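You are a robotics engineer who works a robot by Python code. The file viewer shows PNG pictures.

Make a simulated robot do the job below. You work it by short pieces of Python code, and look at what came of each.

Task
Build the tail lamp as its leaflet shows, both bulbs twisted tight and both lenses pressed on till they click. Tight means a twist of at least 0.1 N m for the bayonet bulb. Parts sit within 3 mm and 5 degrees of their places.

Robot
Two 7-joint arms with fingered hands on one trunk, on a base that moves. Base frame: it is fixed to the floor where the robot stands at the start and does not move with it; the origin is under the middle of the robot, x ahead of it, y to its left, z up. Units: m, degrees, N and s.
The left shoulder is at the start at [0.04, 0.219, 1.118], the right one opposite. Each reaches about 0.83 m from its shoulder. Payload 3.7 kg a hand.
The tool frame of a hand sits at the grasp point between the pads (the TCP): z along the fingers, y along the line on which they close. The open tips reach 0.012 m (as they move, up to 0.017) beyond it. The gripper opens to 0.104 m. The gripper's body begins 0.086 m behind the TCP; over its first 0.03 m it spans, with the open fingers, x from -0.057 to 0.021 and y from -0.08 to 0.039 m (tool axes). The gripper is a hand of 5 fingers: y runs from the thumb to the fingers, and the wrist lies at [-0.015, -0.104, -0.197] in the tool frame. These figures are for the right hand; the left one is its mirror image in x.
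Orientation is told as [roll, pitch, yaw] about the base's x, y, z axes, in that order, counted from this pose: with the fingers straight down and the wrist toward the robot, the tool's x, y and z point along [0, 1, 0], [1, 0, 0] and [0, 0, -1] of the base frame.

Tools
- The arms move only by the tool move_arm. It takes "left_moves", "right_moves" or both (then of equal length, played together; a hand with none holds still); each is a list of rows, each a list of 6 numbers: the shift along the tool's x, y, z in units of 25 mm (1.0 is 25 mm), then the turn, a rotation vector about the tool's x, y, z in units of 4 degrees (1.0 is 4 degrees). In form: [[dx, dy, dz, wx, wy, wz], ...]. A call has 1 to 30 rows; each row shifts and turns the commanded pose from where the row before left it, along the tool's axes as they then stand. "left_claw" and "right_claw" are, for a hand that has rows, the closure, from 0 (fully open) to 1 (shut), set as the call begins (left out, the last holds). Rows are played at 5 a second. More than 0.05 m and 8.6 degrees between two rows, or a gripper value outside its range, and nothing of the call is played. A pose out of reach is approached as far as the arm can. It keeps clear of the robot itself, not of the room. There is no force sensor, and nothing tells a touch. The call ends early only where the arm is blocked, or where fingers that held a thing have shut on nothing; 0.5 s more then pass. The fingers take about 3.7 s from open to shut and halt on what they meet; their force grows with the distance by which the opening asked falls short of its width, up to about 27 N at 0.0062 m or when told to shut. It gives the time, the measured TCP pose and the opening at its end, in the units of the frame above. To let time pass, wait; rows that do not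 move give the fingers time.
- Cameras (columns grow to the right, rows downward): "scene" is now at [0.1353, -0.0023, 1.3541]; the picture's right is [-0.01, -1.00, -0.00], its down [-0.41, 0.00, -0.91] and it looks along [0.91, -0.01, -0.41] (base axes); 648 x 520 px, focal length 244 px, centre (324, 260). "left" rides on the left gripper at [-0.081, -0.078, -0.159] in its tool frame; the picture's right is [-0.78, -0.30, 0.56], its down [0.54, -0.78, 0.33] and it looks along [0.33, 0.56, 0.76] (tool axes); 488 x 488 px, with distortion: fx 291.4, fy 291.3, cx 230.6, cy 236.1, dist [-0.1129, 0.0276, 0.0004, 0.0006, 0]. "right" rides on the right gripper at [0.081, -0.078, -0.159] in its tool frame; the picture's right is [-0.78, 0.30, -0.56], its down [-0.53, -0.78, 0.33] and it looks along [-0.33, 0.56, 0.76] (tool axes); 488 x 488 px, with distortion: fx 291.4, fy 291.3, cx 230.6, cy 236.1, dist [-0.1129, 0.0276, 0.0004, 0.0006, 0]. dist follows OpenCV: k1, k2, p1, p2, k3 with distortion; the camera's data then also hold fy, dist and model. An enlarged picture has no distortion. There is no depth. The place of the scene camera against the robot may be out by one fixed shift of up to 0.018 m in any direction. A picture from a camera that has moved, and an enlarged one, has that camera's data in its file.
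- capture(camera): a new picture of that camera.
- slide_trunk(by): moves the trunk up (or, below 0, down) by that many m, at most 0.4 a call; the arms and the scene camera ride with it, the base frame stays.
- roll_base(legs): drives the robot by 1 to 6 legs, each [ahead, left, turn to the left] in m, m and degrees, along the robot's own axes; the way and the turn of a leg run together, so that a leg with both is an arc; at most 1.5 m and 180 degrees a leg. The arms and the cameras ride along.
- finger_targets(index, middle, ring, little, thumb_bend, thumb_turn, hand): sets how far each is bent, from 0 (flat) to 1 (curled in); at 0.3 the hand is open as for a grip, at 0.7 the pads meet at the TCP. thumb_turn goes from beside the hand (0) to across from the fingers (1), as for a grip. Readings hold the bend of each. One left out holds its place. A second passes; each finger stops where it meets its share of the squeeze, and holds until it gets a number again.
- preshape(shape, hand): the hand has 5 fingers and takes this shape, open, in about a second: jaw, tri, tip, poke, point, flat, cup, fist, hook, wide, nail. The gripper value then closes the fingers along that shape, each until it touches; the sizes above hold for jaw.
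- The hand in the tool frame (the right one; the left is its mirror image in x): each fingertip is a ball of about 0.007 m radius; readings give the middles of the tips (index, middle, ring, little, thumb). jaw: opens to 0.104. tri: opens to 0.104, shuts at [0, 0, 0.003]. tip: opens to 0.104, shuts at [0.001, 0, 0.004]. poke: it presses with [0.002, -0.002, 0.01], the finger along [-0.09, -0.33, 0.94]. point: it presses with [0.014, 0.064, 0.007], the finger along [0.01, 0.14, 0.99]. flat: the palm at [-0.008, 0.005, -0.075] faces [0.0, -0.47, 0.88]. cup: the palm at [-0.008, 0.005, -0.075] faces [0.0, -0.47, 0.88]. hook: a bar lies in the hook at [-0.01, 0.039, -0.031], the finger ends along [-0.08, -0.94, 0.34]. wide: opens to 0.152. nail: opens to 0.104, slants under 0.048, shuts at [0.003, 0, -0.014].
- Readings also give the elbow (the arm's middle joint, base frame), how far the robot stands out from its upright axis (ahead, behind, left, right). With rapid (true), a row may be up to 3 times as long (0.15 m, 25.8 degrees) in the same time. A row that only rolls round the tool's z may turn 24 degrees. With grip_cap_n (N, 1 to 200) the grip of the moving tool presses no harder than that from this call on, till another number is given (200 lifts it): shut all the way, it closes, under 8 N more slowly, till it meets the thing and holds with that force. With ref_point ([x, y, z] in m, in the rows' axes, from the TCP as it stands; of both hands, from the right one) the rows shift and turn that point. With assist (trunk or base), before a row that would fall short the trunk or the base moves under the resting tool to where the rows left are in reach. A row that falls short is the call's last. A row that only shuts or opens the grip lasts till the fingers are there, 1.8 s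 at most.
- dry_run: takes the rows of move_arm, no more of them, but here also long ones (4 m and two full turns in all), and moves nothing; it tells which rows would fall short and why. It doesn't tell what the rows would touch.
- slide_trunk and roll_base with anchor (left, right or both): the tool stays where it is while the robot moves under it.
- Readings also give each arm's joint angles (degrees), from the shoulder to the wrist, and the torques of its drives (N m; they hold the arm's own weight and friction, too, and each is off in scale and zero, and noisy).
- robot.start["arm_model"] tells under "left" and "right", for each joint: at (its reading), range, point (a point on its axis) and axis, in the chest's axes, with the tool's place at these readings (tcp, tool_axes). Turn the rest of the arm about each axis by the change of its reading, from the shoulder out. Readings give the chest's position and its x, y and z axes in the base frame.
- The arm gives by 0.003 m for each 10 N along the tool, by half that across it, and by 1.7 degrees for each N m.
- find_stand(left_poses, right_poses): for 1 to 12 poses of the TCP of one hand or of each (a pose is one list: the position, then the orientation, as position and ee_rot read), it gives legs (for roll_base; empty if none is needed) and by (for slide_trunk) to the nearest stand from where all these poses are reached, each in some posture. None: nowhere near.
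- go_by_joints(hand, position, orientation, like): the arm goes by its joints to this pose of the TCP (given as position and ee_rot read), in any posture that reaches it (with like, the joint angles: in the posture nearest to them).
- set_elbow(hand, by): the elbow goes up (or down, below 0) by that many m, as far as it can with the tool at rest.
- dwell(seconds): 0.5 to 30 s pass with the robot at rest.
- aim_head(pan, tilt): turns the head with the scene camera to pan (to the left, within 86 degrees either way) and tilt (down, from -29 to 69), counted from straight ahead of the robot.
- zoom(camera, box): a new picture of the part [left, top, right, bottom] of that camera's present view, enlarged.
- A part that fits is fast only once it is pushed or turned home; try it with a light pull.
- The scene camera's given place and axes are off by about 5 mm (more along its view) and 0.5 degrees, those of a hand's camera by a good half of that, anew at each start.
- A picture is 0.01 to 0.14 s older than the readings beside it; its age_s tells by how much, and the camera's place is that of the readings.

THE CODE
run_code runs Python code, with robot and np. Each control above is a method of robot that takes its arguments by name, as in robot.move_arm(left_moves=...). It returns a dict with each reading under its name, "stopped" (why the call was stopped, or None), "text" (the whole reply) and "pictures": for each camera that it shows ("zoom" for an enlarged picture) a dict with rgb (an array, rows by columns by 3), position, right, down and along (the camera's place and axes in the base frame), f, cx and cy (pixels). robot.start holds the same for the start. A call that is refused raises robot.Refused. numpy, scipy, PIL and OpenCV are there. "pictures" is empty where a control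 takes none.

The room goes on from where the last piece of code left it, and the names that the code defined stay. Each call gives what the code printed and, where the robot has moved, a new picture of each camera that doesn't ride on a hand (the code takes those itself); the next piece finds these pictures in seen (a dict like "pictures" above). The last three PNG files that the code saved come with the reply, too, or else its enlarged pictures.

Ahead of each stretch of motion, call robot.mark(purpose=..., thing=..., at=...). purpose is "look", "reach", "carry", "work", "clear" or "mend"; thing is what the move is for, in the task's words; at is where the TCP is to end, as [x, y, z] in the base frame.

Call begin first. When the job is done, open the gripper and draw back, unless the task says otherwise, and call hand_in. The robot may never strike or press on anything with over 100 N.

Request:
begin()

```text
The code runs in /workdir/runs/start0.
time_s: 0.0
left_position: [0.5687, 0.0821, 1.0686]
left_ee_rot: [0.0, 0.1, 0.1]
left_finger_gap: 0.1035
left_shape: jaw
left_bend: [0.3, 0.3, 0.3, 0.3, 0.3, 0.97]
left_fingertips: [[-0.0058, 0.0581, 0.0025], [0.0109, 0.0589, 0.0041], [0.0277, 0.0603, -0.0001], [0.043, 0.0563, -0.0189], [0.0002, -0.0596, 0.0021]]
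left_joint angles: [86.8, 20.8, -56.3, 88.8, 51.4, -102.7, 52.2]
left_joint torques: [17.64, 1.41, 6.64, 1.0, -0.57, 0.18, 0.17]
left_elbow: [0.3444, 0.3156, 1.1116]
right_position: [0.4539, -0.2635, 1.1416]
right_ee_rot: [0.1, 0.0, 0.1]
right_finger_gap: 0.1038
right_shape: jaw
right_bend: [0.3, 0.3, 0.3, 0.3, 0.3, 0.97]
right_fingertips: [[0.0063, 0.0582, 0.0028], [-0.0108, 0.0592, 0.0044], [-0.0282, 0.0587, -0.0001], [-0.0431, 0.0569, -0.0192], [-0.0005, -0.059, 0.0022]]
right_joint angles: [87.3, 49.3, -38.1, 109.8, 71.3, -115.3, 44.8]
right_joint torques: [10.01, 0.41, 4.62, -0.86, -0.35, 0.53, 0.16]
right_elbow: [0.2583, -0.4516, 1.1205]
trunk travel left (down, up): [-0.355, 0.117]
robot x, y, heading: [0.0023, 0.003, 0.0]
stands out: [0.645, 0.371, 0.392, 0.532]
chest position: [0.0029, -0.001, 1.1169]
chest axes: [[1.0, 0.0, -0.0024], [0.0, 1.0, 0.0009], [0.0024, -0.0009, 1.0]]
head pan, tilt: [-0.5, 24.1]
at 0 s; pictures: scene
```

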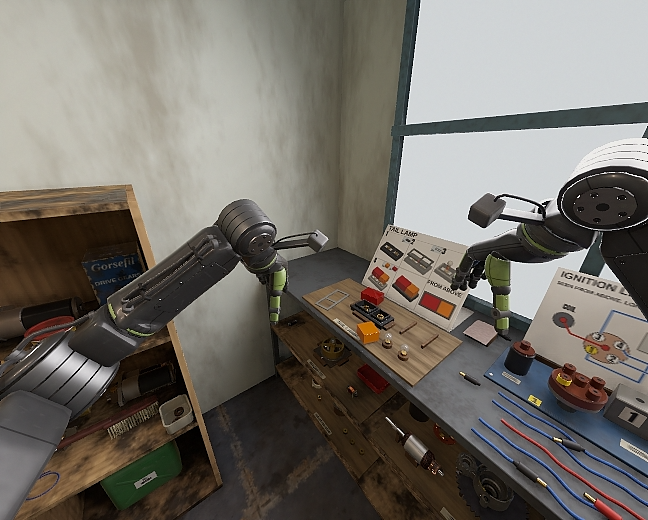

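```python
from PIL import Image
import json
print({k:v for k,v in robot.start.items() if k not in('pictures','text')})
r=robot.zoom(camera="scene",box=[355,215,485,335])
z1=r['pictures']['zoom']; print({k:v for k,v in z1.items() if k!='rgb'}, z1['rgb'].shape)
Image.fromarray(z1['rgb']).save('a.png')
r=robot.zoom(camera="scene",box=[295,260,465,395])
z2=r['pictures']['zoom']
Image.fromarray(z2['rgb']).save('b.png')
```

```text
{'stopped': None, 'time_s': 0.0, 'left_position': [0.5687, 0.0821, 1.0686], 'left_ee_rot': [0.0, 0.1, 0.1], 'left_finger_gap': 0.1035, 'left_shape': 'jaw', 'left_bend': [0.3, 0.3, 0.3, 0.3, 0.3, 0.97], 'left_fingertips': [[-0.0058, 0.0581, 0.0025], [0.0109, 0.0589, 0.0041], [0.0277, 0.0603, -0.0001], [0.043, 0.0563, -0.0189], [0.0002, -0.0596, 0.0021]], 'left_joint angles': [86.8, 20.8, -56.3, 88.8, 51.4, -102.7, 52.2], 'left_joint torques': [17.64, 1.41, 6.64, 1.0, -0.57, 0.18, 0.17], 'left_elbow': [0.3444, 0.3156, 1.1116], 'right_position': [0.4539, -0.2635, 1.1416], 'right_ee_rot': [0.1, 0.0, 0.1], 'right_finger_gap': 0.1038, 'right_shape': 'jaw', 'right_bend': [0.3, 0.3, 0.3, 0.3, 0.3, 0.97], 'right_fingertips': [[0.0063, 0.0582, 0.0028], [-0.0108, 0.0592, 0.0044], [-0.0282, 0.0587, -0.0001], [-0.0431, 0.0569, -0.0192], [-0.0005, -0.059, 0.0022]], 'right_joint angles': [87.3, 49.3, -38.1, 109.8, 71.3, -115.3, 44.8], 'right_joint torques': [10.01, 0.41, 4.62, -0.86, -0.35, 0.53, 0.16], 'right_elbow': [0.2583, -0.4516, 1.1205], 'trunk travel left (down, up)': [-0.355, 0.117], 'robot x, y, heading': [0.0023, 0.003, 0.0], 'stands out': [0.645, 0.371, 0.392, 0.532], 'chest position': [0.0029, -0.001, 1.1169], 'chest axes': [[1.0, 0.0, -0.0024], [0.0, 1.0, 0.0009], [0.0024, -0.0009, 1.0]], 'head pan, tilt': [-0.5, 24.1], 'arm_model': {'left': {'at':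 [86.84, 20.84, -56.33, 88.83, 51.45, -102.68, 52.15], 'range': [[-66.0, 170.0], [-23.0, 147.0], [-147.0, 147.0], [2.0, 144.0], [-164.0, 164.0], [-115.0, 115.0], [-172.0, 172.0]], 'point': [[0.0373, 0.1516, 0.0005], [0.0373, 0.2202, 0.0005], [0.1261, 0.254, -0.0042], [0.3399, 0.3175, -0.0045], [0.3906, 0.2528, 0.0447], [0.4591, 0.0995, 0.1517], [0.4924, 0.0994, 0.1079]], 'axis': [[0.0, -1.0, 0.0009], [0.0528, 0.0009, 0.9986], [-0.9333, -0.3558, 0.0496], [0.1531, -0.5189, -0.841], [-0.344, 0.7699, -0.5376], [-0.6291, -0.614, -0.4767], [-0.6046, 0.001, 0.7965]], 'slides': [False, False, False, False, False, False, False], 'tcp': [0.5642, 0.0842, -0.0452], 'tool_axes': [[0.0002, 1.0, -0.0011], [1.0, -0.0002, 0.0035], [0.0035, -0.0011, -1.0]]}, 'right': {'at': [87.27, 49.32, -38.15, 109.83, 71.34, -115.31, 44.77], 'range': [[-66.0, 170.0], [-23.0, 147.0], [-147.0, 147.0], [2.0, 144.0], [-164.0, 164.0], [-115.0, 115.0], [-172.0, 172.0]], 'point': [[0.0373, -0.1496, 0.0008], [0.0373, -0.2181, 0.0009], [0.0993, -0.2903, -0.0019], [0.254, -0.4506, 0.007], [0.2933, -0.4025, 0.0799], [0.3437, -0.2757, 0.225], [0.3769, -0.2758, 0.1812]], 'axis': [[0.0, -1.0, 0.0009], [-0.0452, -0.0009, -0.999], [0.6512, -0.7584, -0.0288], [-0.5678, -0.512, 0.6445], [0.2528, 0.6366, 0.7285], [0.5605, -0.7102, 0.4261], [0.6049, -0.0004, -0.7963]], 'slides': [False, False, False, False, False, False, False], 'tcp': [0.4489, -0.2608, 0.0281], 'tool_axes': [[0.0005, 1.0, -0.0002], [1.0, -0.0005, 0.0038], [0.0038, -0.0002, -1.0]]}}}
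{'position': array([ 0.1353, -0.0023,  1.3541]), 'right': array([-9.4e-03, -1.0e+00, -9.0e-04]), 'down': array([-0.4101,  0.0047, -0.912 ]), 'along': array([ 0.912 , -0.0082, -0.4101]), 'f': 1059.5, 'cx': -92.0, 'cy': 195.0, 'age_s': 0.087} (520, 648, 3)
at 0 s; pictures: a.png, b.png
```

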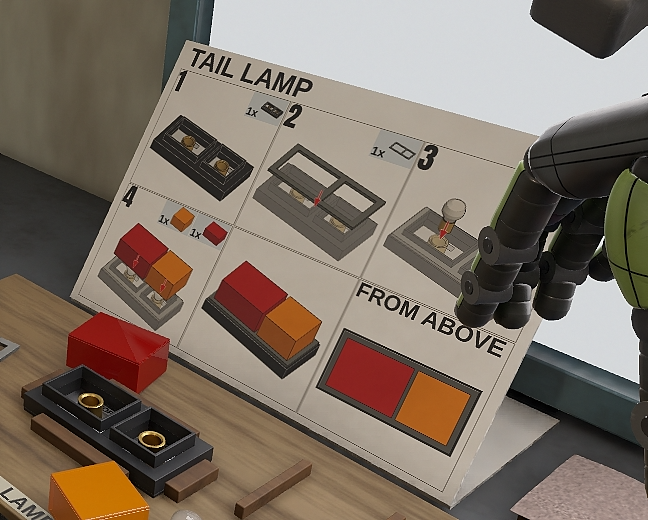

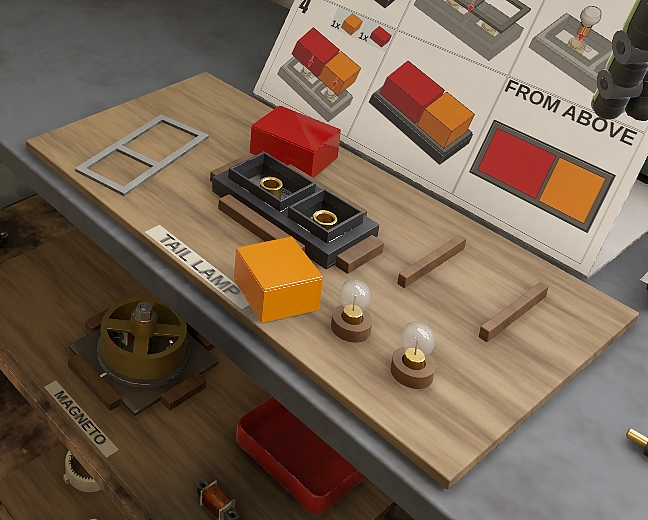

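```python
def cap(cam,fn=None):
    p=robot.capture(camera=cam)['pictures'][cam]
    if fn: Image.fromarray(p['rgb']).save(fn)
    return p
def zm(cam,box,fn=None):
    p=robot.zoom(camera=cam,box=[int(round(b)) for b in box])['pictures']['zoom']
    if fn: Image.fromarray(p['rgb']).save(fn)
    return p
L0=cap('left','a.png');R0=cap('right','b.png')
print({k:v for k,v in R0.items() if k!='rgb'})
z3=zm('scene',[375,320,425,365],'c.png')
```

```text
{'position': array([ 0.3743, -0.1821,  1.301 ]), 'right': array([ 0.2947, -0.777 ,  0.5561]), 'down': array([-0.7778, -0.5331, -0.3328]), 'along': array([ 0.5551, -0.3345, -0.7616]), 'f': 291.4, 'cx': 230.6, 'cy': 236.1, 'fy': 291.3, 'dist': array([-0.1129,  0.0276,  0.0004,  0.0006,  0.    ]), 'model': 'radial', 'age_s': 0.101}
at 0 s; pictures: a.png, b.png, c.png
```

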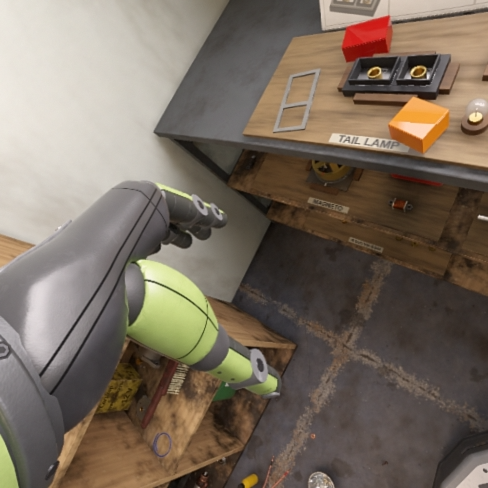

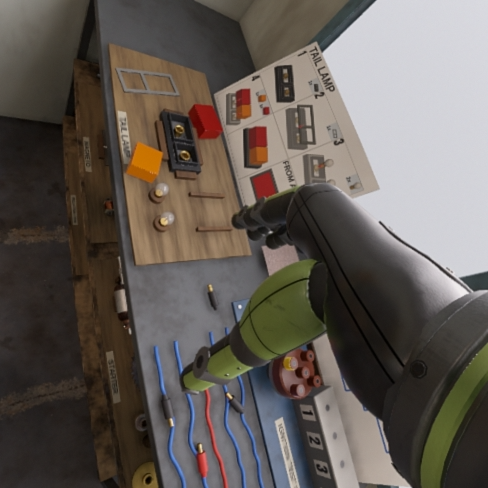

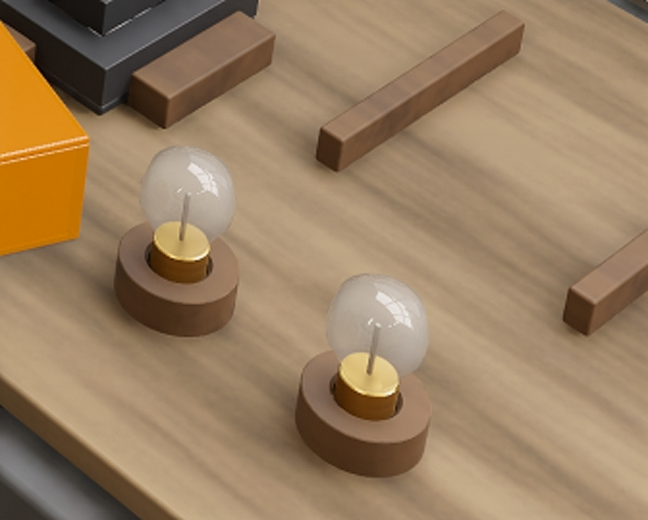

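```python
p=zm('right',[265,100,375,210]); Image.fromarray(np.rot90(p['rgb'],1)).resize((800,800)).save('a.png'); print({k:v for k,v in p.items() if k!='rgb'})
p=zm('left',[335,10,475,150],'b.png')
p=zm('scene',[345,290,400,335],'c.png')
```

```text
{'position': array([ 0.3743, -0.1821,  1.301 ]), 'right': array([ 0.2947, -0.777 ,  0.5561]), 'down': array([-0.7778, -0.5331, -0.3328]), 'along': array([ 0.5551, -0.3345, -0.7616]), 'f': 1210.5, 'cx': -143.4, 'cy': 596.1, 'age_s': 0.101}
at 0 s; pictures: a.png, b.png, c.png
```

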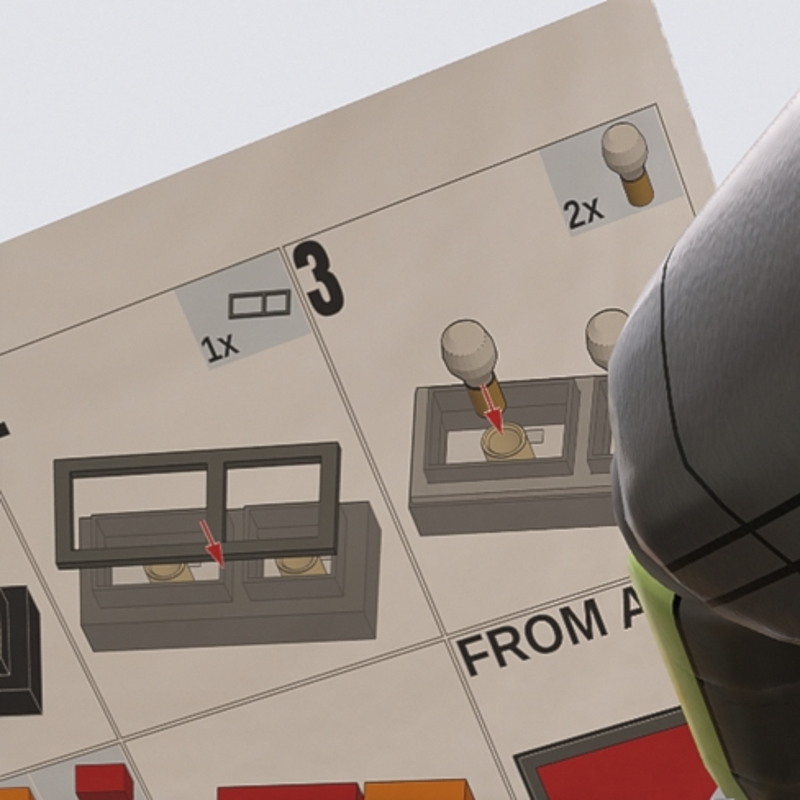

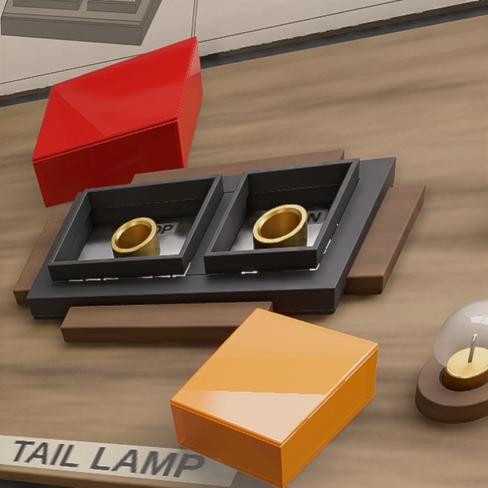

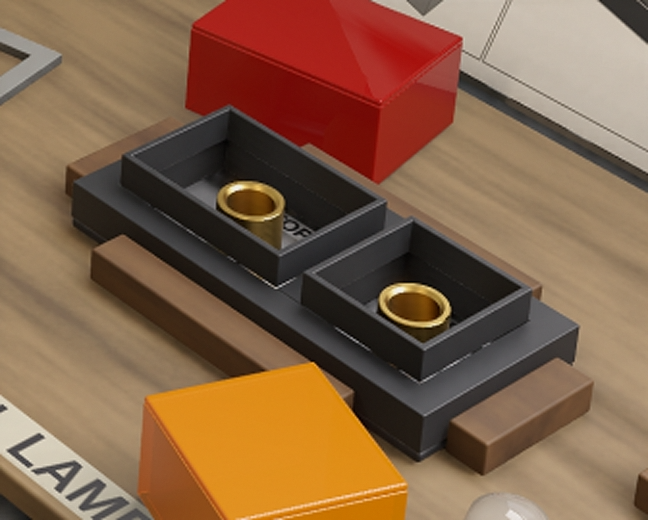

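```python
import cv2
from scipy.spatial.transform import Rotation as Rot
from scipy.optimize import least_squares
def ray(p,u,v):
    if 'dist' in p and p.get('dist') is not None:
        K=np.array([[p['f'],0,p['cx']],[0,p.get('fy',p['f']),p['cy']],[0,0,1]])
        x,y=cv2.undistortPoints(np.array([[[u,v]]],float),K,np.array(p['dist']))[0,0]
    else:
        x=(u-p['cx'])/p['f'];y=(v-p['cy'])/p['f']
    d=np.array(p['along'])+x*np.array(p['right'])+y*np.array(p['down'])
    return np.array(p['position']),d/np.linalg.norm(d)
def proj(p,X):
    X=np.atleast_2d(X)-p['position']
    x=X@p['right']/(X@p['along']);y=X@p['down']/(X@p['along'])
    if 'dist' in p and p.get('dist') is not None:
        k1,k2,p1,p2,k3=p['dist'];r2=x*x+y*y;s=1+k1*r2+k2*r2*r2+k3*r2**3
        x,y=x*s+2*p1*x*y+p2*(r2+2*x*x),y*s+p1*(r2+2*y*y)+2*p2*x*y
    return np.c_[p['cx']+p['f']*x,p['cy']+p.get('fy',p['f'])*y]
def tri(obs):
    A=np.zeros((3,3));b=np.zeros(3)
    for p,u,v in obs:
        o,d=ray(p,u,v);M=np.eye(3)-np.outer(d,d);A+=M;b+=M@o
    X=np.linalg.solve(A,b)
    e=[]
    for p,u,v in obs:
        o,d=ray(p,u,v);e.append(np.linalg.norm(np.cross(X-o,d)))
    return X,np.round(np.array(e)*1000,1)
def onz(p,u,v,z):
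    o,d=ray(p,u,v);return o+d*(z-o[2])/d[2]
np.set_printoptions(precision=4,suppress=True,linewidth=160)
sB=p
lB=zm('left',[335,10,475,150])
rB=zm('right',[135,95,225,185],'a.png')
sG=zm('scene',[305,275,360,320],'b.png')
lG=zm('left',[255,55,345,145],'c.png')
```

```text
at 0 s; pictures: a.png, b.png, c.png
```

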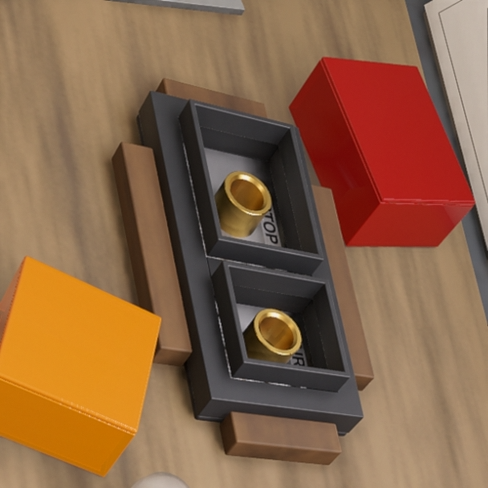

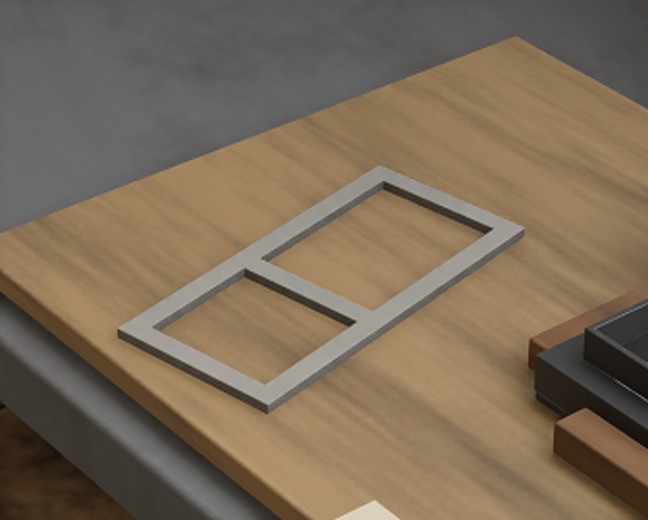

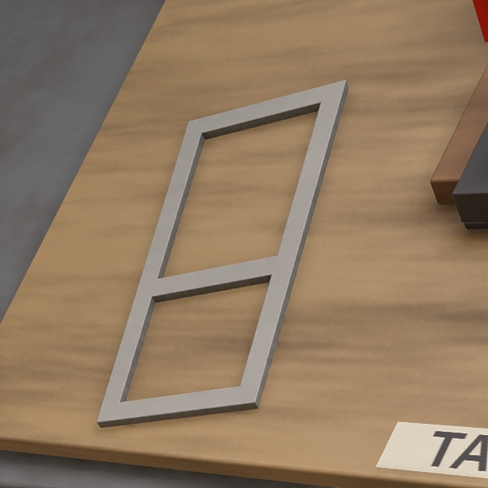

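```python
pts={
'sockL':[(sB,250,201),(lB,134,233),(rB,247,193)],
'sockS':[(sB,414,304),(lB,281,223),(rB,277,332)],
'L_front_left':[(sB,122,155),(lB,47,263),(rB,189,100)],
'L_back_left':[(sB,230,105),(lB,84,189),(rB,297,125)],
'L_front_right':[(sB,278,254),(lB,183,256),(rB,220,237)],
'L_back_right':[(sB,386,200),(lB,223,175),(rB,325,257)],
'S_front_left':[(sB,302,271),(lB,205,254),(rB,224,260)],
'S_back_left':[(sB,412,217),(lB,246,172),(rB,331,280)],
'S_front_right':[(sB,424,349),(lB,321,248),(rB,247,362)],
'S_back_right':[(sB,532,290),(lB,360,159),(rB,351,375)],
'base_front_right':[(sB,420,417),(lB,336,289),(rB,212,400)],
'base_back_right':[(sB,578,326),(lB,396,157),(rB,363,418)],
'base_front_left':[(sB,72,185),(lB,26,297),(rB,151,92)],
'red_fl':[(sB,191,28),(lB,33,160),(rB,323,57)],
'red_fr':[(sB,381,103),(lB,179,118),(rB,381,200)],
'red_br':[(sB,462,40),(lB,197,37),(rB,474,203)],
'or_a':[(sB,144,397),(lB,171,402),(rB,26,257)],
'or_b':[(sB,313,363),(lB,257,308),(rB,161,318)],
'or_c':[(sB,406,486),(lB,378,344),(rB,136,430)],
'g_fl':[(sG,118,331),(lG,98,422)],
'g_fr':[(sG,268,406),(lG,258,402)],
'g_br':[(sG,524,231),(lG,346,80)],
'g_bl':[(sG,379,166),(lG,190,122)],
}
P={}
for k,o in pts.items():
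    X,e=tri(o);P[k]=X;print(k,X,e, tri(o[1:])[0] if len(o)==3 else '')
for a,b in [('sockL','sockS'),('L_front_left','S_front_right'),('L_front_left','L_front_right'),('S_front_left','S_front_right'),('S_front_right','S_back_right'),('base_front_left','base_front_right'),('base_front_right','base_back_right'),('red_fl','red_fr'),('red_fr','red_br'),('or_a','or_b'),('or_b','or_c'),('g_fl','g_fr'),('g_fr','g_br'),('g_bl','g_br'),('g_fl','g_bl')]:
    d=P[b]-P[a];print(a,b,round(np.linalg.norm(d)*1000,1),round(np.degrees(np.arctan2(d[1],d[0])),1))
```

```text
sockL [ 0.9013 -0.1772  0.8168] [10.2  9.7  4.2] [ 0.8926 -0.1802  0.827 ]
sockS [ 0.8407 -0.2179  0.8207] [10.8  8.9  4.9] [ 0.8364 -0.2217  0.8268]
L_front_left [ 0.9201 -0.1365  0.8218] [9.2 9.8 4.1] [ 0.9088 -0.1395  0.8339]
L_back_left [ 0.9525 -0.1783  0.8205] [10.1  9.3  3.6] [ 0.9425 -0.1811  0.8311]
L_front_right [ 0.857  -0.178   0.8276] [10.3  8.7  3.8] [ 0.8503 -0.1814  0.8362]
L_back_right [ 0.8857 -0.218   0.828 ] [10.9  8.5  4.1] [ 0.88   -0.2214  0.8355]
S_front_left [ 0.8484 -0.1842  0.8275] [10.6  9.1  4.3] [ 0.8422 -0.1878  0.8357]
S_back_left [ 0.8783 -0.2252  0.8267] [11.2  8.7  4.4] [ 0.8732 -0.2288  0.8336]
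S_front_right [ 0.806  -0.2127  0.8307] [11.2  8.4  4.7] [ 0.8023 -0.217   0.8364]
S_back_right [ 0.836  -0.2521  0.8302] [11.3  8.5  4.7] [ 0.8326 -0.256   0.8359]
base_front_right [ 0.7911 -0.2098  0.8171] [11.2  8.3  5.3] [ 0.7883 -0.2145  0.8216]
base_back_right [ 0.8324 -0.267   0.8189] [11.6  9.   5.8] [ 0.8304 -0.2718  0.8229]
base_front_left [ 0.9254 -0.1212  0.8063] [9.2 9.7 3.6] [ 0.9126 -0.1244  0.8201]
red_fl [ 0.9943 -0.1709  0.8265] [10.6 10.1  3.3] [ 0.9816 -0.1735  0.8392]
red_fr [ 0.9325 -0.2255  0.8344] [10.9  9.2  4.5] [ 0.9262 -0.2286  0.842 ]
red_br [ 0.9747 -0.263   0.8336] [11.7 10.   5. ] [ 0.9692 -0.2664  0.8408]
or_a [ 0.783  -0.1253  0.8303] [8.8 7.4 3.8] [ 0.7778 -0.129   0.8371]
or_b [ 0.7968 -0.177   0.8326] [9.9 8.4 4.2] [ 0.792  -0.1806  0.8394]
or_c [ 0.7406 -0.1919  0.8356] [10.2  8.   4.3] [ 0.7374 -0.1958  0.8411]
g_fl [1.0064 0.0246 0.7597] [5.1 5.1] 
g_fr [ 0.9299 -0.0301  0.7829] [6.7 6.7] 
g_br [ 1.0231 -0.127   0.798 ] [9.4 9.4] 
g_bl [ 1.0918 -0.078   0.7829] [8.6 8.6] 
sockL sockS 73.1 -146.2
L_front_left S_front_right 137.5 -146.3
L_front_left L_front_right 75.7 -146.7
S_front_left S_front_right 51.2 -146.1
S_front_right S_back_right 49.4 -52.7
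base_front_left base_front_right 161.2 -146.6
base_front_right base_back_right 70.6 -54.2
red_fl red_fr 82.8 -138.6
red_fr red_br 56.5 -41.7
or_a or_b 53.6 -75.1
or_b or_c 58.2 -165.1
g_fl g_fr 96.8 -144.4
g_fr g_br 135.3 -46.1
g_bl g_br 85.7 -144.5
g_fl g_bl 135.5 -50.2
at 0 s; pictures: none, as the robot has not moved
```

```python
S0=robot.start['pictures']['scene']
for n,(u,v,z) in {'shelf foot':(222,486,0),'shelf foot2':(165,519,0),'wall1':(203,412,0),'wall2':(274,375,0),'bench edge1':(287,290,0.795),'bench edge2':(400,392,0.795),'bench edge3':(540,510,0.795)}.items():
    print(n,onz(S0,u,v,z))
for n,(u,v,z) in {'shelf foot':(296,346,0),'shelf f2':(205,470,0),'shelf back':(232,302,0),'wall2':(270,222,0),'bench corner':(156,131,0.795),'bench e':(487,178,0.795),'robot base':(435,475,0.2),'robot base2':(487,430,0.2)}.items():
    print(n,onz(L0,u,v,z))
Image.fromarray(S0['rgb']).resize((1296,1040),Image.LANCZOS).save('a.png')
p=zm('left',[244,244,488,488],'b.png')
```

```text
shelf foot [0.7156 0.4445 0.    ]
shelf foot2 [0.6114 0.6347 0.    ]
wall1 [1.0528 0.6765 0.    ]
wall2 [1.2992 0.3181 0.    ]
bench edge1 [1.06   0.1517 0.795 ]
bench edge2 [ 0.5612 -0.1983  0.795 ]
bench edge3 [ 0.3369 -0.3714  0.795 ]
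shelf foot [ 0.7188  0.4413 -0.    ]
shelf f2 [0.3843 1.0765 0.    ]
shelf back [1.0433 0.6654 0.    ]
wall2 [1.3192 0.308  0.    ]
bench corner [1.3007 0.3025 0.795 ]
bench e [ 0.6487 -0.1837  0.795 ]
robot base [0.2266 0.1512 0.2   ]
robot base2 [ 0.2845 -0.0178  0.2   ]
at 0 s; pictures: a.png, b.png
```

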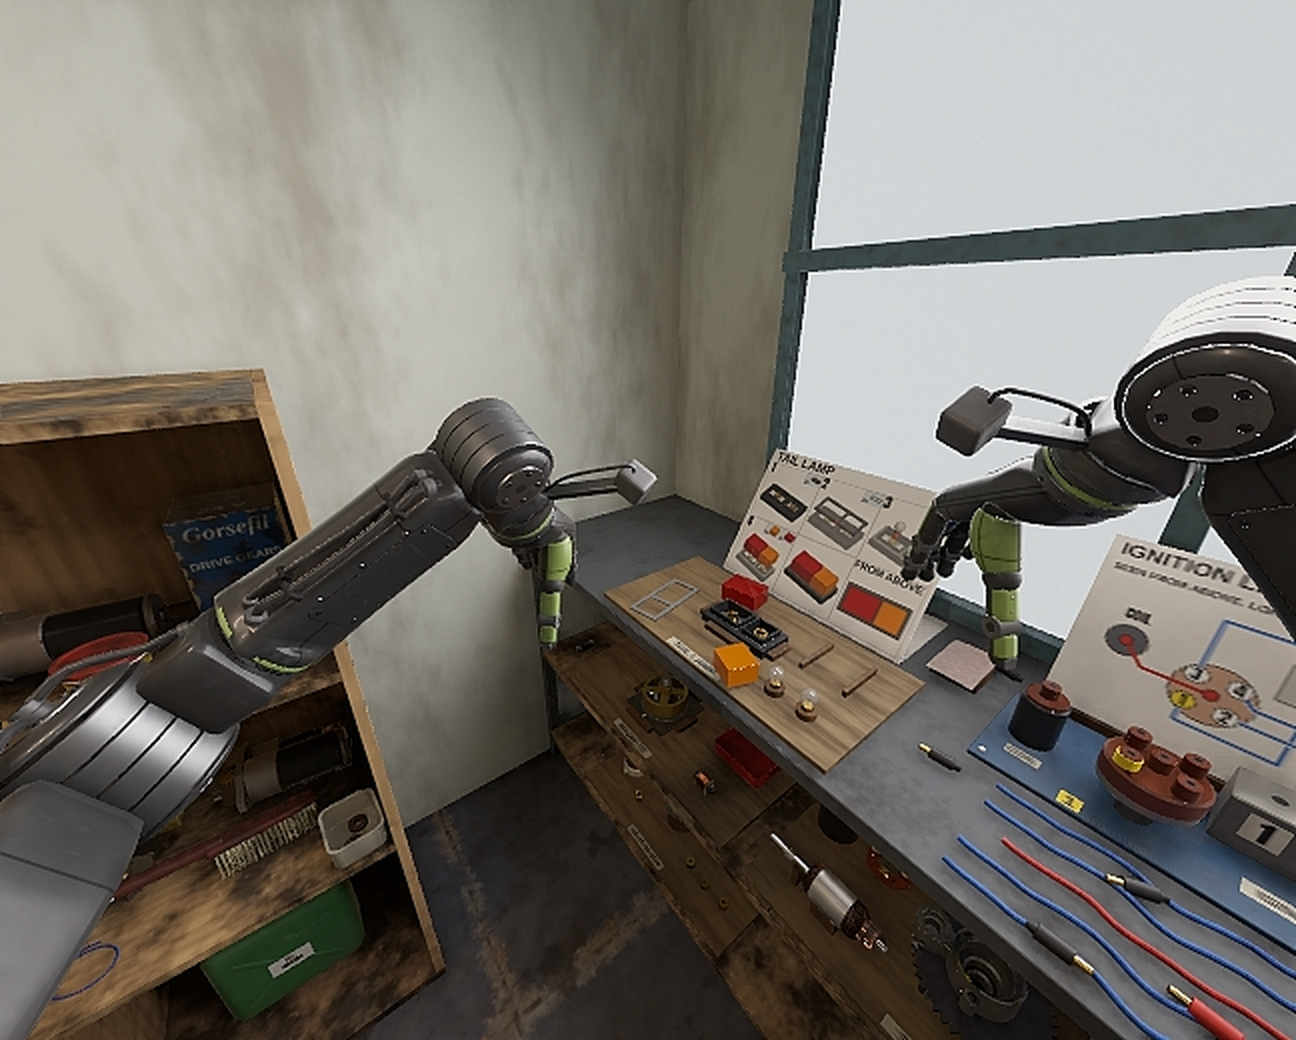

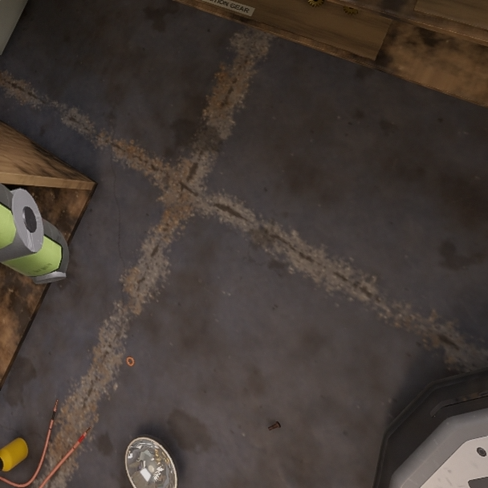

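```python
ua=np.array([np.cos(np.radians(35)),np.sin(np.radians(35)),0]);na=np.array([ua[1],-ua[0],0])
for n,(u,v,z) in {'refl':(151,465,0.02),'refl top':(138,437,0.02),'refl r':(177,475,0.02),'nut':(274,426,0),'washer':(130,361,0),'wire':(87,432,0),'wire2':(56,400,0),'can':(15,453,0.02),'shelf':(95,183,0),
  'b1':(374,470,0.1),'b2':(388,432,0.1),'b3':(440,378,0.1),'b4':(487,370,0.1),'b1h':(374,470,0.25),'b2h':(388,432,0.25),'b3h':(440,378,0.25),'b4h':(487,370,0.25),'lowshelf':(375,68,0.1),'lowshelf2':(180,0,0.1),'lowshelf3':(487,104,0.1)}.items():
    X=onz(p,u,v,z);print(n,X,round(X@ua,3),round(X@na,3))
AM=robot.start['arm_model']
def fk(hand,q):
    m=AM[hand];R=np.eye(3);t=np.zeros(3);pts=[]
    for i in range(7):
        a=np.array(m['axis'][i]);a=a/np.linalg.norm(a);pt=np.array(m['point'][i])
        Ri=Rot.from_rotvec(a*np.radians(q[i]-m['at'][i])).as_matrix()
        pts.append(R@pt+t)
        t=t+R@(pt-Ri@pt);R=R@Ri
    return R@np.array(m['tcp'])+t,R@np.array(m['tool_axes']).T,np.array(pts)
R0m=np.array([[0,1,0],[1,0,0],[0,0,-1.]]).T
def Rof(rpy): return Rot.from_euler('xyz',rpy,degrees=True).as_matrix()@R0m
def rpyof(R): return Rot.from_matrix(R@R0m.T).as_euler('xyz',degrees=True)
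def ik(hand,pos,R,q0=None):
    m=AM[hand];rg=np.array(m['range']);q0=np.array(m['at'] if q0 is None else q0);q0=np.clip(q0,rg[:,0]+1,rg[:,1]-1)
    mid=rg.mean(1);hw=(rg[:,1]-rg[:,0])/2
    def f(q):
        t,Rr,_=fk(hand,q)
        return np.r_[(t-pos)*1000,Rot.from_matrix(Rr@R.T).as_rotvec()*300,0.5*((q-mid)/hw)**3]
    s=least_squares(f,q0,bounds=(rg[:,0],rg[:,1]),max_nfev=60)
    return s.x,np.linalg.norm(s.fun[:6]),np.min(np.minimum(s.x-rg[:,0],rg[:,1]-s.x))
for h in('left','right'):
    pp=np.array(AM[h]['point']);print(np.linalg.norm(pp[3]-pp[1]),np.linalg.norm(pp[5]-pp[3]))
print('leaflet top',tri([(S0,388,224),(R0,313,39)]),tri([(S0,362,282),(R0,213,93)]))
print('bulbs',tri([(z3,187,193),(R0,161,190)]),tri([(z3,378,322),(R0,167,218)]))
print('gasket',tri([(lG,98,422),(R0,117,67)]),tri([(lG,346,80),(R0,180,96)]))
```

```text
refl [0.2338 0.5483 0.02  ] 0.506 -0.315
refl top [0.2761 0.5533 0.02  ] 0.544 -0.295
refl r [0.2127 0.5068 0.02  ] 0.465 -0.293
nut [0.2398 0.3103 0.    ] 0.374 -0.117
washer [0.3873 0.5197 0.    ] 0.615 -0.204
wire [0.3003 0.6659 0.    ] 0.628 -0.373
wire2 [0.364  0.7131 0.    ] 0.707 -0.375
can [0.303 0.836 0.02 ] 0.728 -0.511
shelf [0.7211 0.4378 0.    ] 0.842 0.055
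b1 [0.1884 0.1805 0.1   ] 0.258 -0.04
b2 [0.2238 0.1359 0.1   ] 0.261 0.017
b3 [0.2661 0.0338 0.1   ] 0.237 0.125
b4 [ 0.262  -0.0244  0.1   ] 0.201 0.17
b1h [0.2288 0.1568 0.25  ] 0.277 0.003
b2h [0.2595 0.1181 0.25  ] 0.28 0.052
b3h [0.2962 0.0296 0.25  ] 0.26 0.146
b4h [ 0.2926 -0.0208  0.25  ] 0.228 0.185
lowshelf [ 0.6756 -0.1622  0.1   ] 0.46 0.52
lowshelf2 [0.9675 0.0502 0.1   ] 0.821 0.514
lowshelf3 [ 0.5601 -0.2519  0.1   ] 0.314 0.528
0.31789786095537037 0.2934809704222746
0.3178873228047951 0.2935304072834704
leaflet top (array([ 1.279 , -0.321 ,  1.0311]), array([2.4, 2.4])) (array([ 1.1565, -0.1947,  0.7758]), array([2.9, 2.9]))
bulbs (array([ 0.727 , -0.2125,  0.8204]), array([6.8, 6.8])) (array([ 0.6786, -0.2495,  0.8219]), array([6.9, 6.9]))
gasket (array([0.9592, 0.0183, 0.7995]), array([2.6, 2.6])) (array([ 1.0166, -0.1326,  0.804 ]), array([5.2, 5.2]))
at 0 s; pictures: none, as the robot has not moved
```

```python
keys={'gp':([0.985,-0.055,0.80],-48),'gl':([0.85,-0.205,0.83],34),'b1':([0.72,-0.215,0.84],20),'b2':([0.675,-0.25,0.84],20),
'sLa':([0.893,-0.18,0.85],20),'sLb':([0.893,-0.18,0.85],-90),'sSa':([0.836,-0.222,0.85],20),'sSb':([0.836,-0.222,0.85],-90),
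'rp':([0.975,-0.22,0.83],-45),'op':([0.758,-0.162,0.83],15),'ol':([0.836,-0.222,0.84],-56)}
def test(u,n,h,dz=0):
    c=u*ua+n*na+np.array([0,0,1.117+dz]);Rb=Rot.from_euler('z',h,degrees=True).as_matrix()
    print('stand',c,h)
    for hand in('left','right'):
        s=''
        for k,(pos,yaw) in keys.items():
            q,e,mg=ik(hand,Rb.T@(np.array(pos)-c),Rb.T@Rof([0,0,yaw]))
            el=Rb@fk(hand,q)[2][3]+c
            s+=f"{k}:{'X%.0f'%e if e>1 else '%.0f'%mg} "
        print(hand,s)
test(0.42,0.14,-55);test(0.44,0.15,-45);test(0.44,0.15,-30);test(0.44,0.15,-45,-0.06)
```

```text
stand [0.4243 0.1262 1.117 ] -55
left gp:32 gl:10 b1:13 b2:12 sLa:16 sLb:42 sSa:16 sSb:41 rp:41 op:12 ol:37 
right gp:X95 gl:18 b1:45 b2:44 sLa:12 sLb:X45 sSa:25 sSb:2 rp:X47 op:37 ol:16 
stand [0.4465 0.1295 1.117 ] -45
left gp:36 gl:13 b1:11 b2:1 sLa:10 sLb:49 sSa:15 sSb:49 rp:42 op:10 ol:38 
right gp:X32 gl:38 b1:34 b2:31 sLa:32 sLb:6 sSa:43 sSb:9 rp:7 op:35 ol:31 
stand [0.4465 0.1295 1.117 ] -30
left gp:50 gl:0 b1:X14 b2:X56 sLa:14 sLb:39 sSa:2 sSb:32 rp:28 op:9 ol:29 
right gp:12 gl:52 b1:21 b2:19 sLa:53 sLb:6 sSa:45 sSb:8 rp:33 op:22 ol:14 
stand [0.4465 0.1295 1.057 ] -45
left gp:33 gl:10 b1:11 b2:1 sLa:16 sLb:47 sSa:15 sSb:48 rp:37 op:14 ol:33 
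right gp:X29 gl:39 b1:32 b2:29 sLa:32 sLb:6 sSa:44 sSb:14 rp:9 op:32 ol:30
at 0 s; pictures: none, as the robot has not moved
```

```python
th=np.radians(-46);D=np.array([0.4407-0.0023,0.1377-0.003])
V=np.array([[np.sin(th),-(1-np.cos(th))],[1-np.cos(th),np.sin(th)]])/th
v=np.linalg.solve(V,D);print(v)
robot.mark(purpose="reach",thing="gasket",at=[0.985,-0.055,0.81])
st=robot.roll_base(legs=[[float(v[0]),float(v[1]),-46]])
print(st['text'])
st=robot.aim_head(pan=8,tilt=54)
print(st['text'])
```

```text
[0.3605 0.3034]
time_s: 3.4
left_position: [0.8962, -0.2133, 1.069]
left_ee_rot: [0.1, 0.1, -45.6]
left_finger_gap: 0.1038
left_shape: jaw
left_bend: [0.3, 0.3, 0.3, 0.3, 0.3, 0.97]
left_fingertips: [[-0.0058, 0.0581, 0.0025], [0.0109, 0.0589, 0.0041], [0.0277, 0.0603, -0.0001], [0.043, 0.0563, -0.0189], [0.0002, -0.0596, 0.0021]]
left_joint angles: [86.9, 20.8, -56.4, 88.7, 51.5, -102.7, 52.1]
left_joint torques: [17.75, 1.6, 6.81, 1.18, -0.56, 0.12, 0.21]
left_elbow: [0.9047, 0.1119, 1.1114]
right_position: [0.569, -0.3727, 1.1417]
right_ee_rot: [0.1, 0.1, -45.6]
right_finger_gap: 0.1038
right_shape: jaw
right_bend: [0.3, 0.3, 0.3, 0.3, 0.3, 0.97]
right_fingertips: [[0.0063, 0.0582, 0.0028], [-0.0108, 0.0592, 0.0044], [-0.0282, 0.0587, -0.0001], [-0.0431, 0.0569, -0.0192], [-0.0005, -0.059, 0.0022]]
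right_joint angles: [87.2, 49.3, -38.1, 109.8, 71.4, -115.3, 44.8]
right_joint torques: [10.03, 0.56, 4.92, -1.08, -0.33, 0.45, 0.21]
right_elbow: [0.2971, -0.3658, 1.1219]
trunk travel left (down, up): [-0.355, 0.117]
robot x, y, heading: [0.4423, 0.1374, -45.8]
stands out: [0.646, 0.371, 0.392, 0.532]
chest position: [0.4404, 0.1342, 1.1165]
chest axes: [[0.6999, -0.7142, -0.0024], [0.7142, 0.6999, 0.0008], [0.0011, -0.0022, 1.0]]
head pan, tilt: [-0.5, 24.1]
time_s: 4.8
left_position: [0.8963, -0.2135, 1.069]
left_ee_rot: [0.1, 0.1, -45.6]
left_finger_gap: 0.1038
left_shape: jaw
left_bend: [0.3, 0.3, 0.3, 0.3, 0.3, 0.97]
left_fingertips: [[-0.0058, 0.0581, 0.0025], [0.0109, 0.0589, 0.0041], [0.0277, 0.0603, -0.0001], [0.043, 0.0563, -0.0189], [0.0002, -0.0596, 0.0021]]
left_joint angles: [86.9, 20.8, -56.4, 88.7, 51.5, -102.7, 52.1]
left_joint torques: [17.72, 1.06, 6.72, 0.94, -0.59, 0.16, 0.19]
left_elbow: [0.9047, 0.1119, 1.1114]
right_position: [0.5689, -0.373, 1.1418]
right_ee_rot: [0.1, 0.1, -45.6]
right_finger_gap: 0.1038
right_shape: jaw
right_bend: [0.3, 0.3, 0.3, 0.3, 0.3, 0.97]
right_fingertips: [[0.0063, 0.0582, 0.0028], [-0.0108, 0.0592, 0.0044], [-0.0282, 0.0587, -0.0001], [-0.0431, 0.0569, -0.0192], [-0.0005, -0.059, 0.0022]]
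right_joint angles: [87.2, 49.3, -38.1, 109.8, 71.3, -115.3, 44.7]
right_joint torques: [9.52, 0.8, 4.76, -0.89, -0.35, 0.52, 0.18]
right_elbow: [0.2971, -0.3658, 1.1219]
trunk travel left (down, up): [-0.355, 0.117]
robot x, y, heading: [0.4423, 0.1374, -45.8]
stands out: [0.646, 0.371, 0.392, 0.532]
chest position: [0.4403, 0.1341, 1.1165]
chest axes: [[0.6999, -0.7143, -0.0024], [0.7143, 0.6999, 0.0009], [0.001, -0.0023, 1.0]]
head pan, tilt: [8.0, 54.1]
at 5 s; pictures: scene
```

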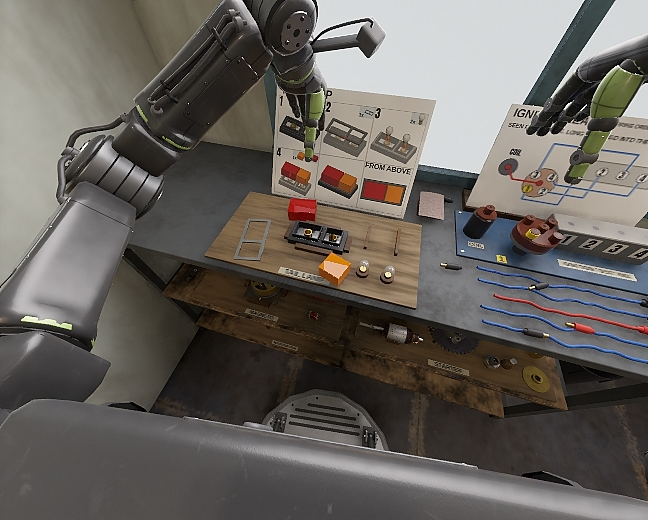

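```python
S1=seen['scene'];print({k:v for k,v in S1.items() if k!='rgb'})
p=zm('scene',[270,85,440,221],'a.png')
s1B=zm('scene',[272,195,380,282],'b.png');print(s1B['f'])
L1=cap('left','c.png');R1=cap('right')
```

```text
{'position': array([0.5219, 0.066 , 1.3012]), 'right': array([-0.6102, -0.7923, -0.0012]), 'down': array([-0.6422,  0.4955, -0.5849]), 'along': array([ 0.464 , -0.3561, -0.8111]), 'f': 244.5, 'cx': 324.0, 'cy': 260.0, 'age_s': 0.107}
1461.4
at 5 s; pictures: a.png, b.png, c.png
```

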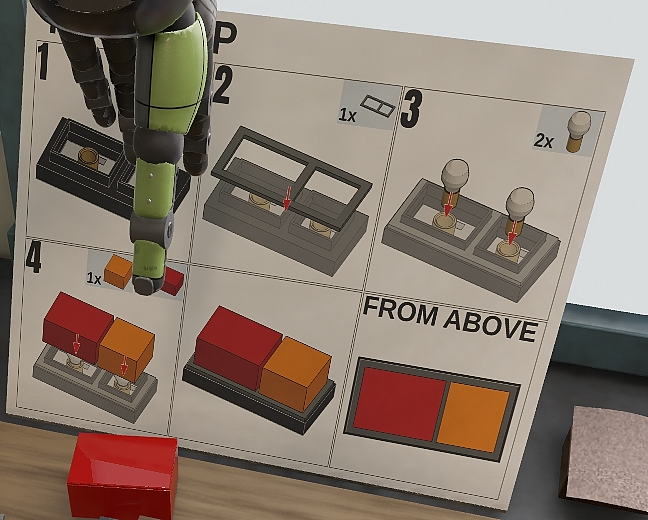

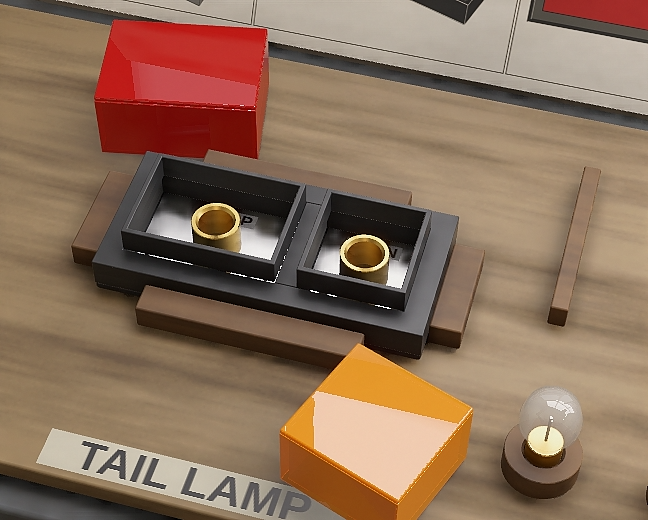

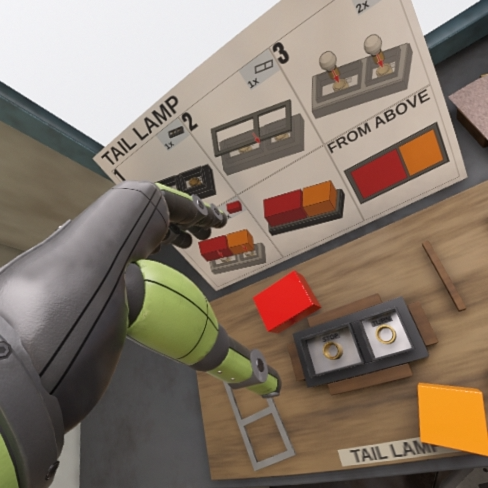

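```python
def up(p,fn,s=2):
    Image.fromarray(p['rgb']).resize((p['rgb'].shape[1]*s,p['rgb'].shape[0]*s),Image.LANCZOS).save(fn)
l1B=zm('left',[285,270,440,425]);up(l1B,'a.png')
l1G=zm('left',[205,360,325,480]);up(l1G,'b.png')
s1G=zm('scene',[215,210,290,270]);up(s1G,'c.png')
```

```text
at 5 s; pictures: a.png, b.png, c.png
```

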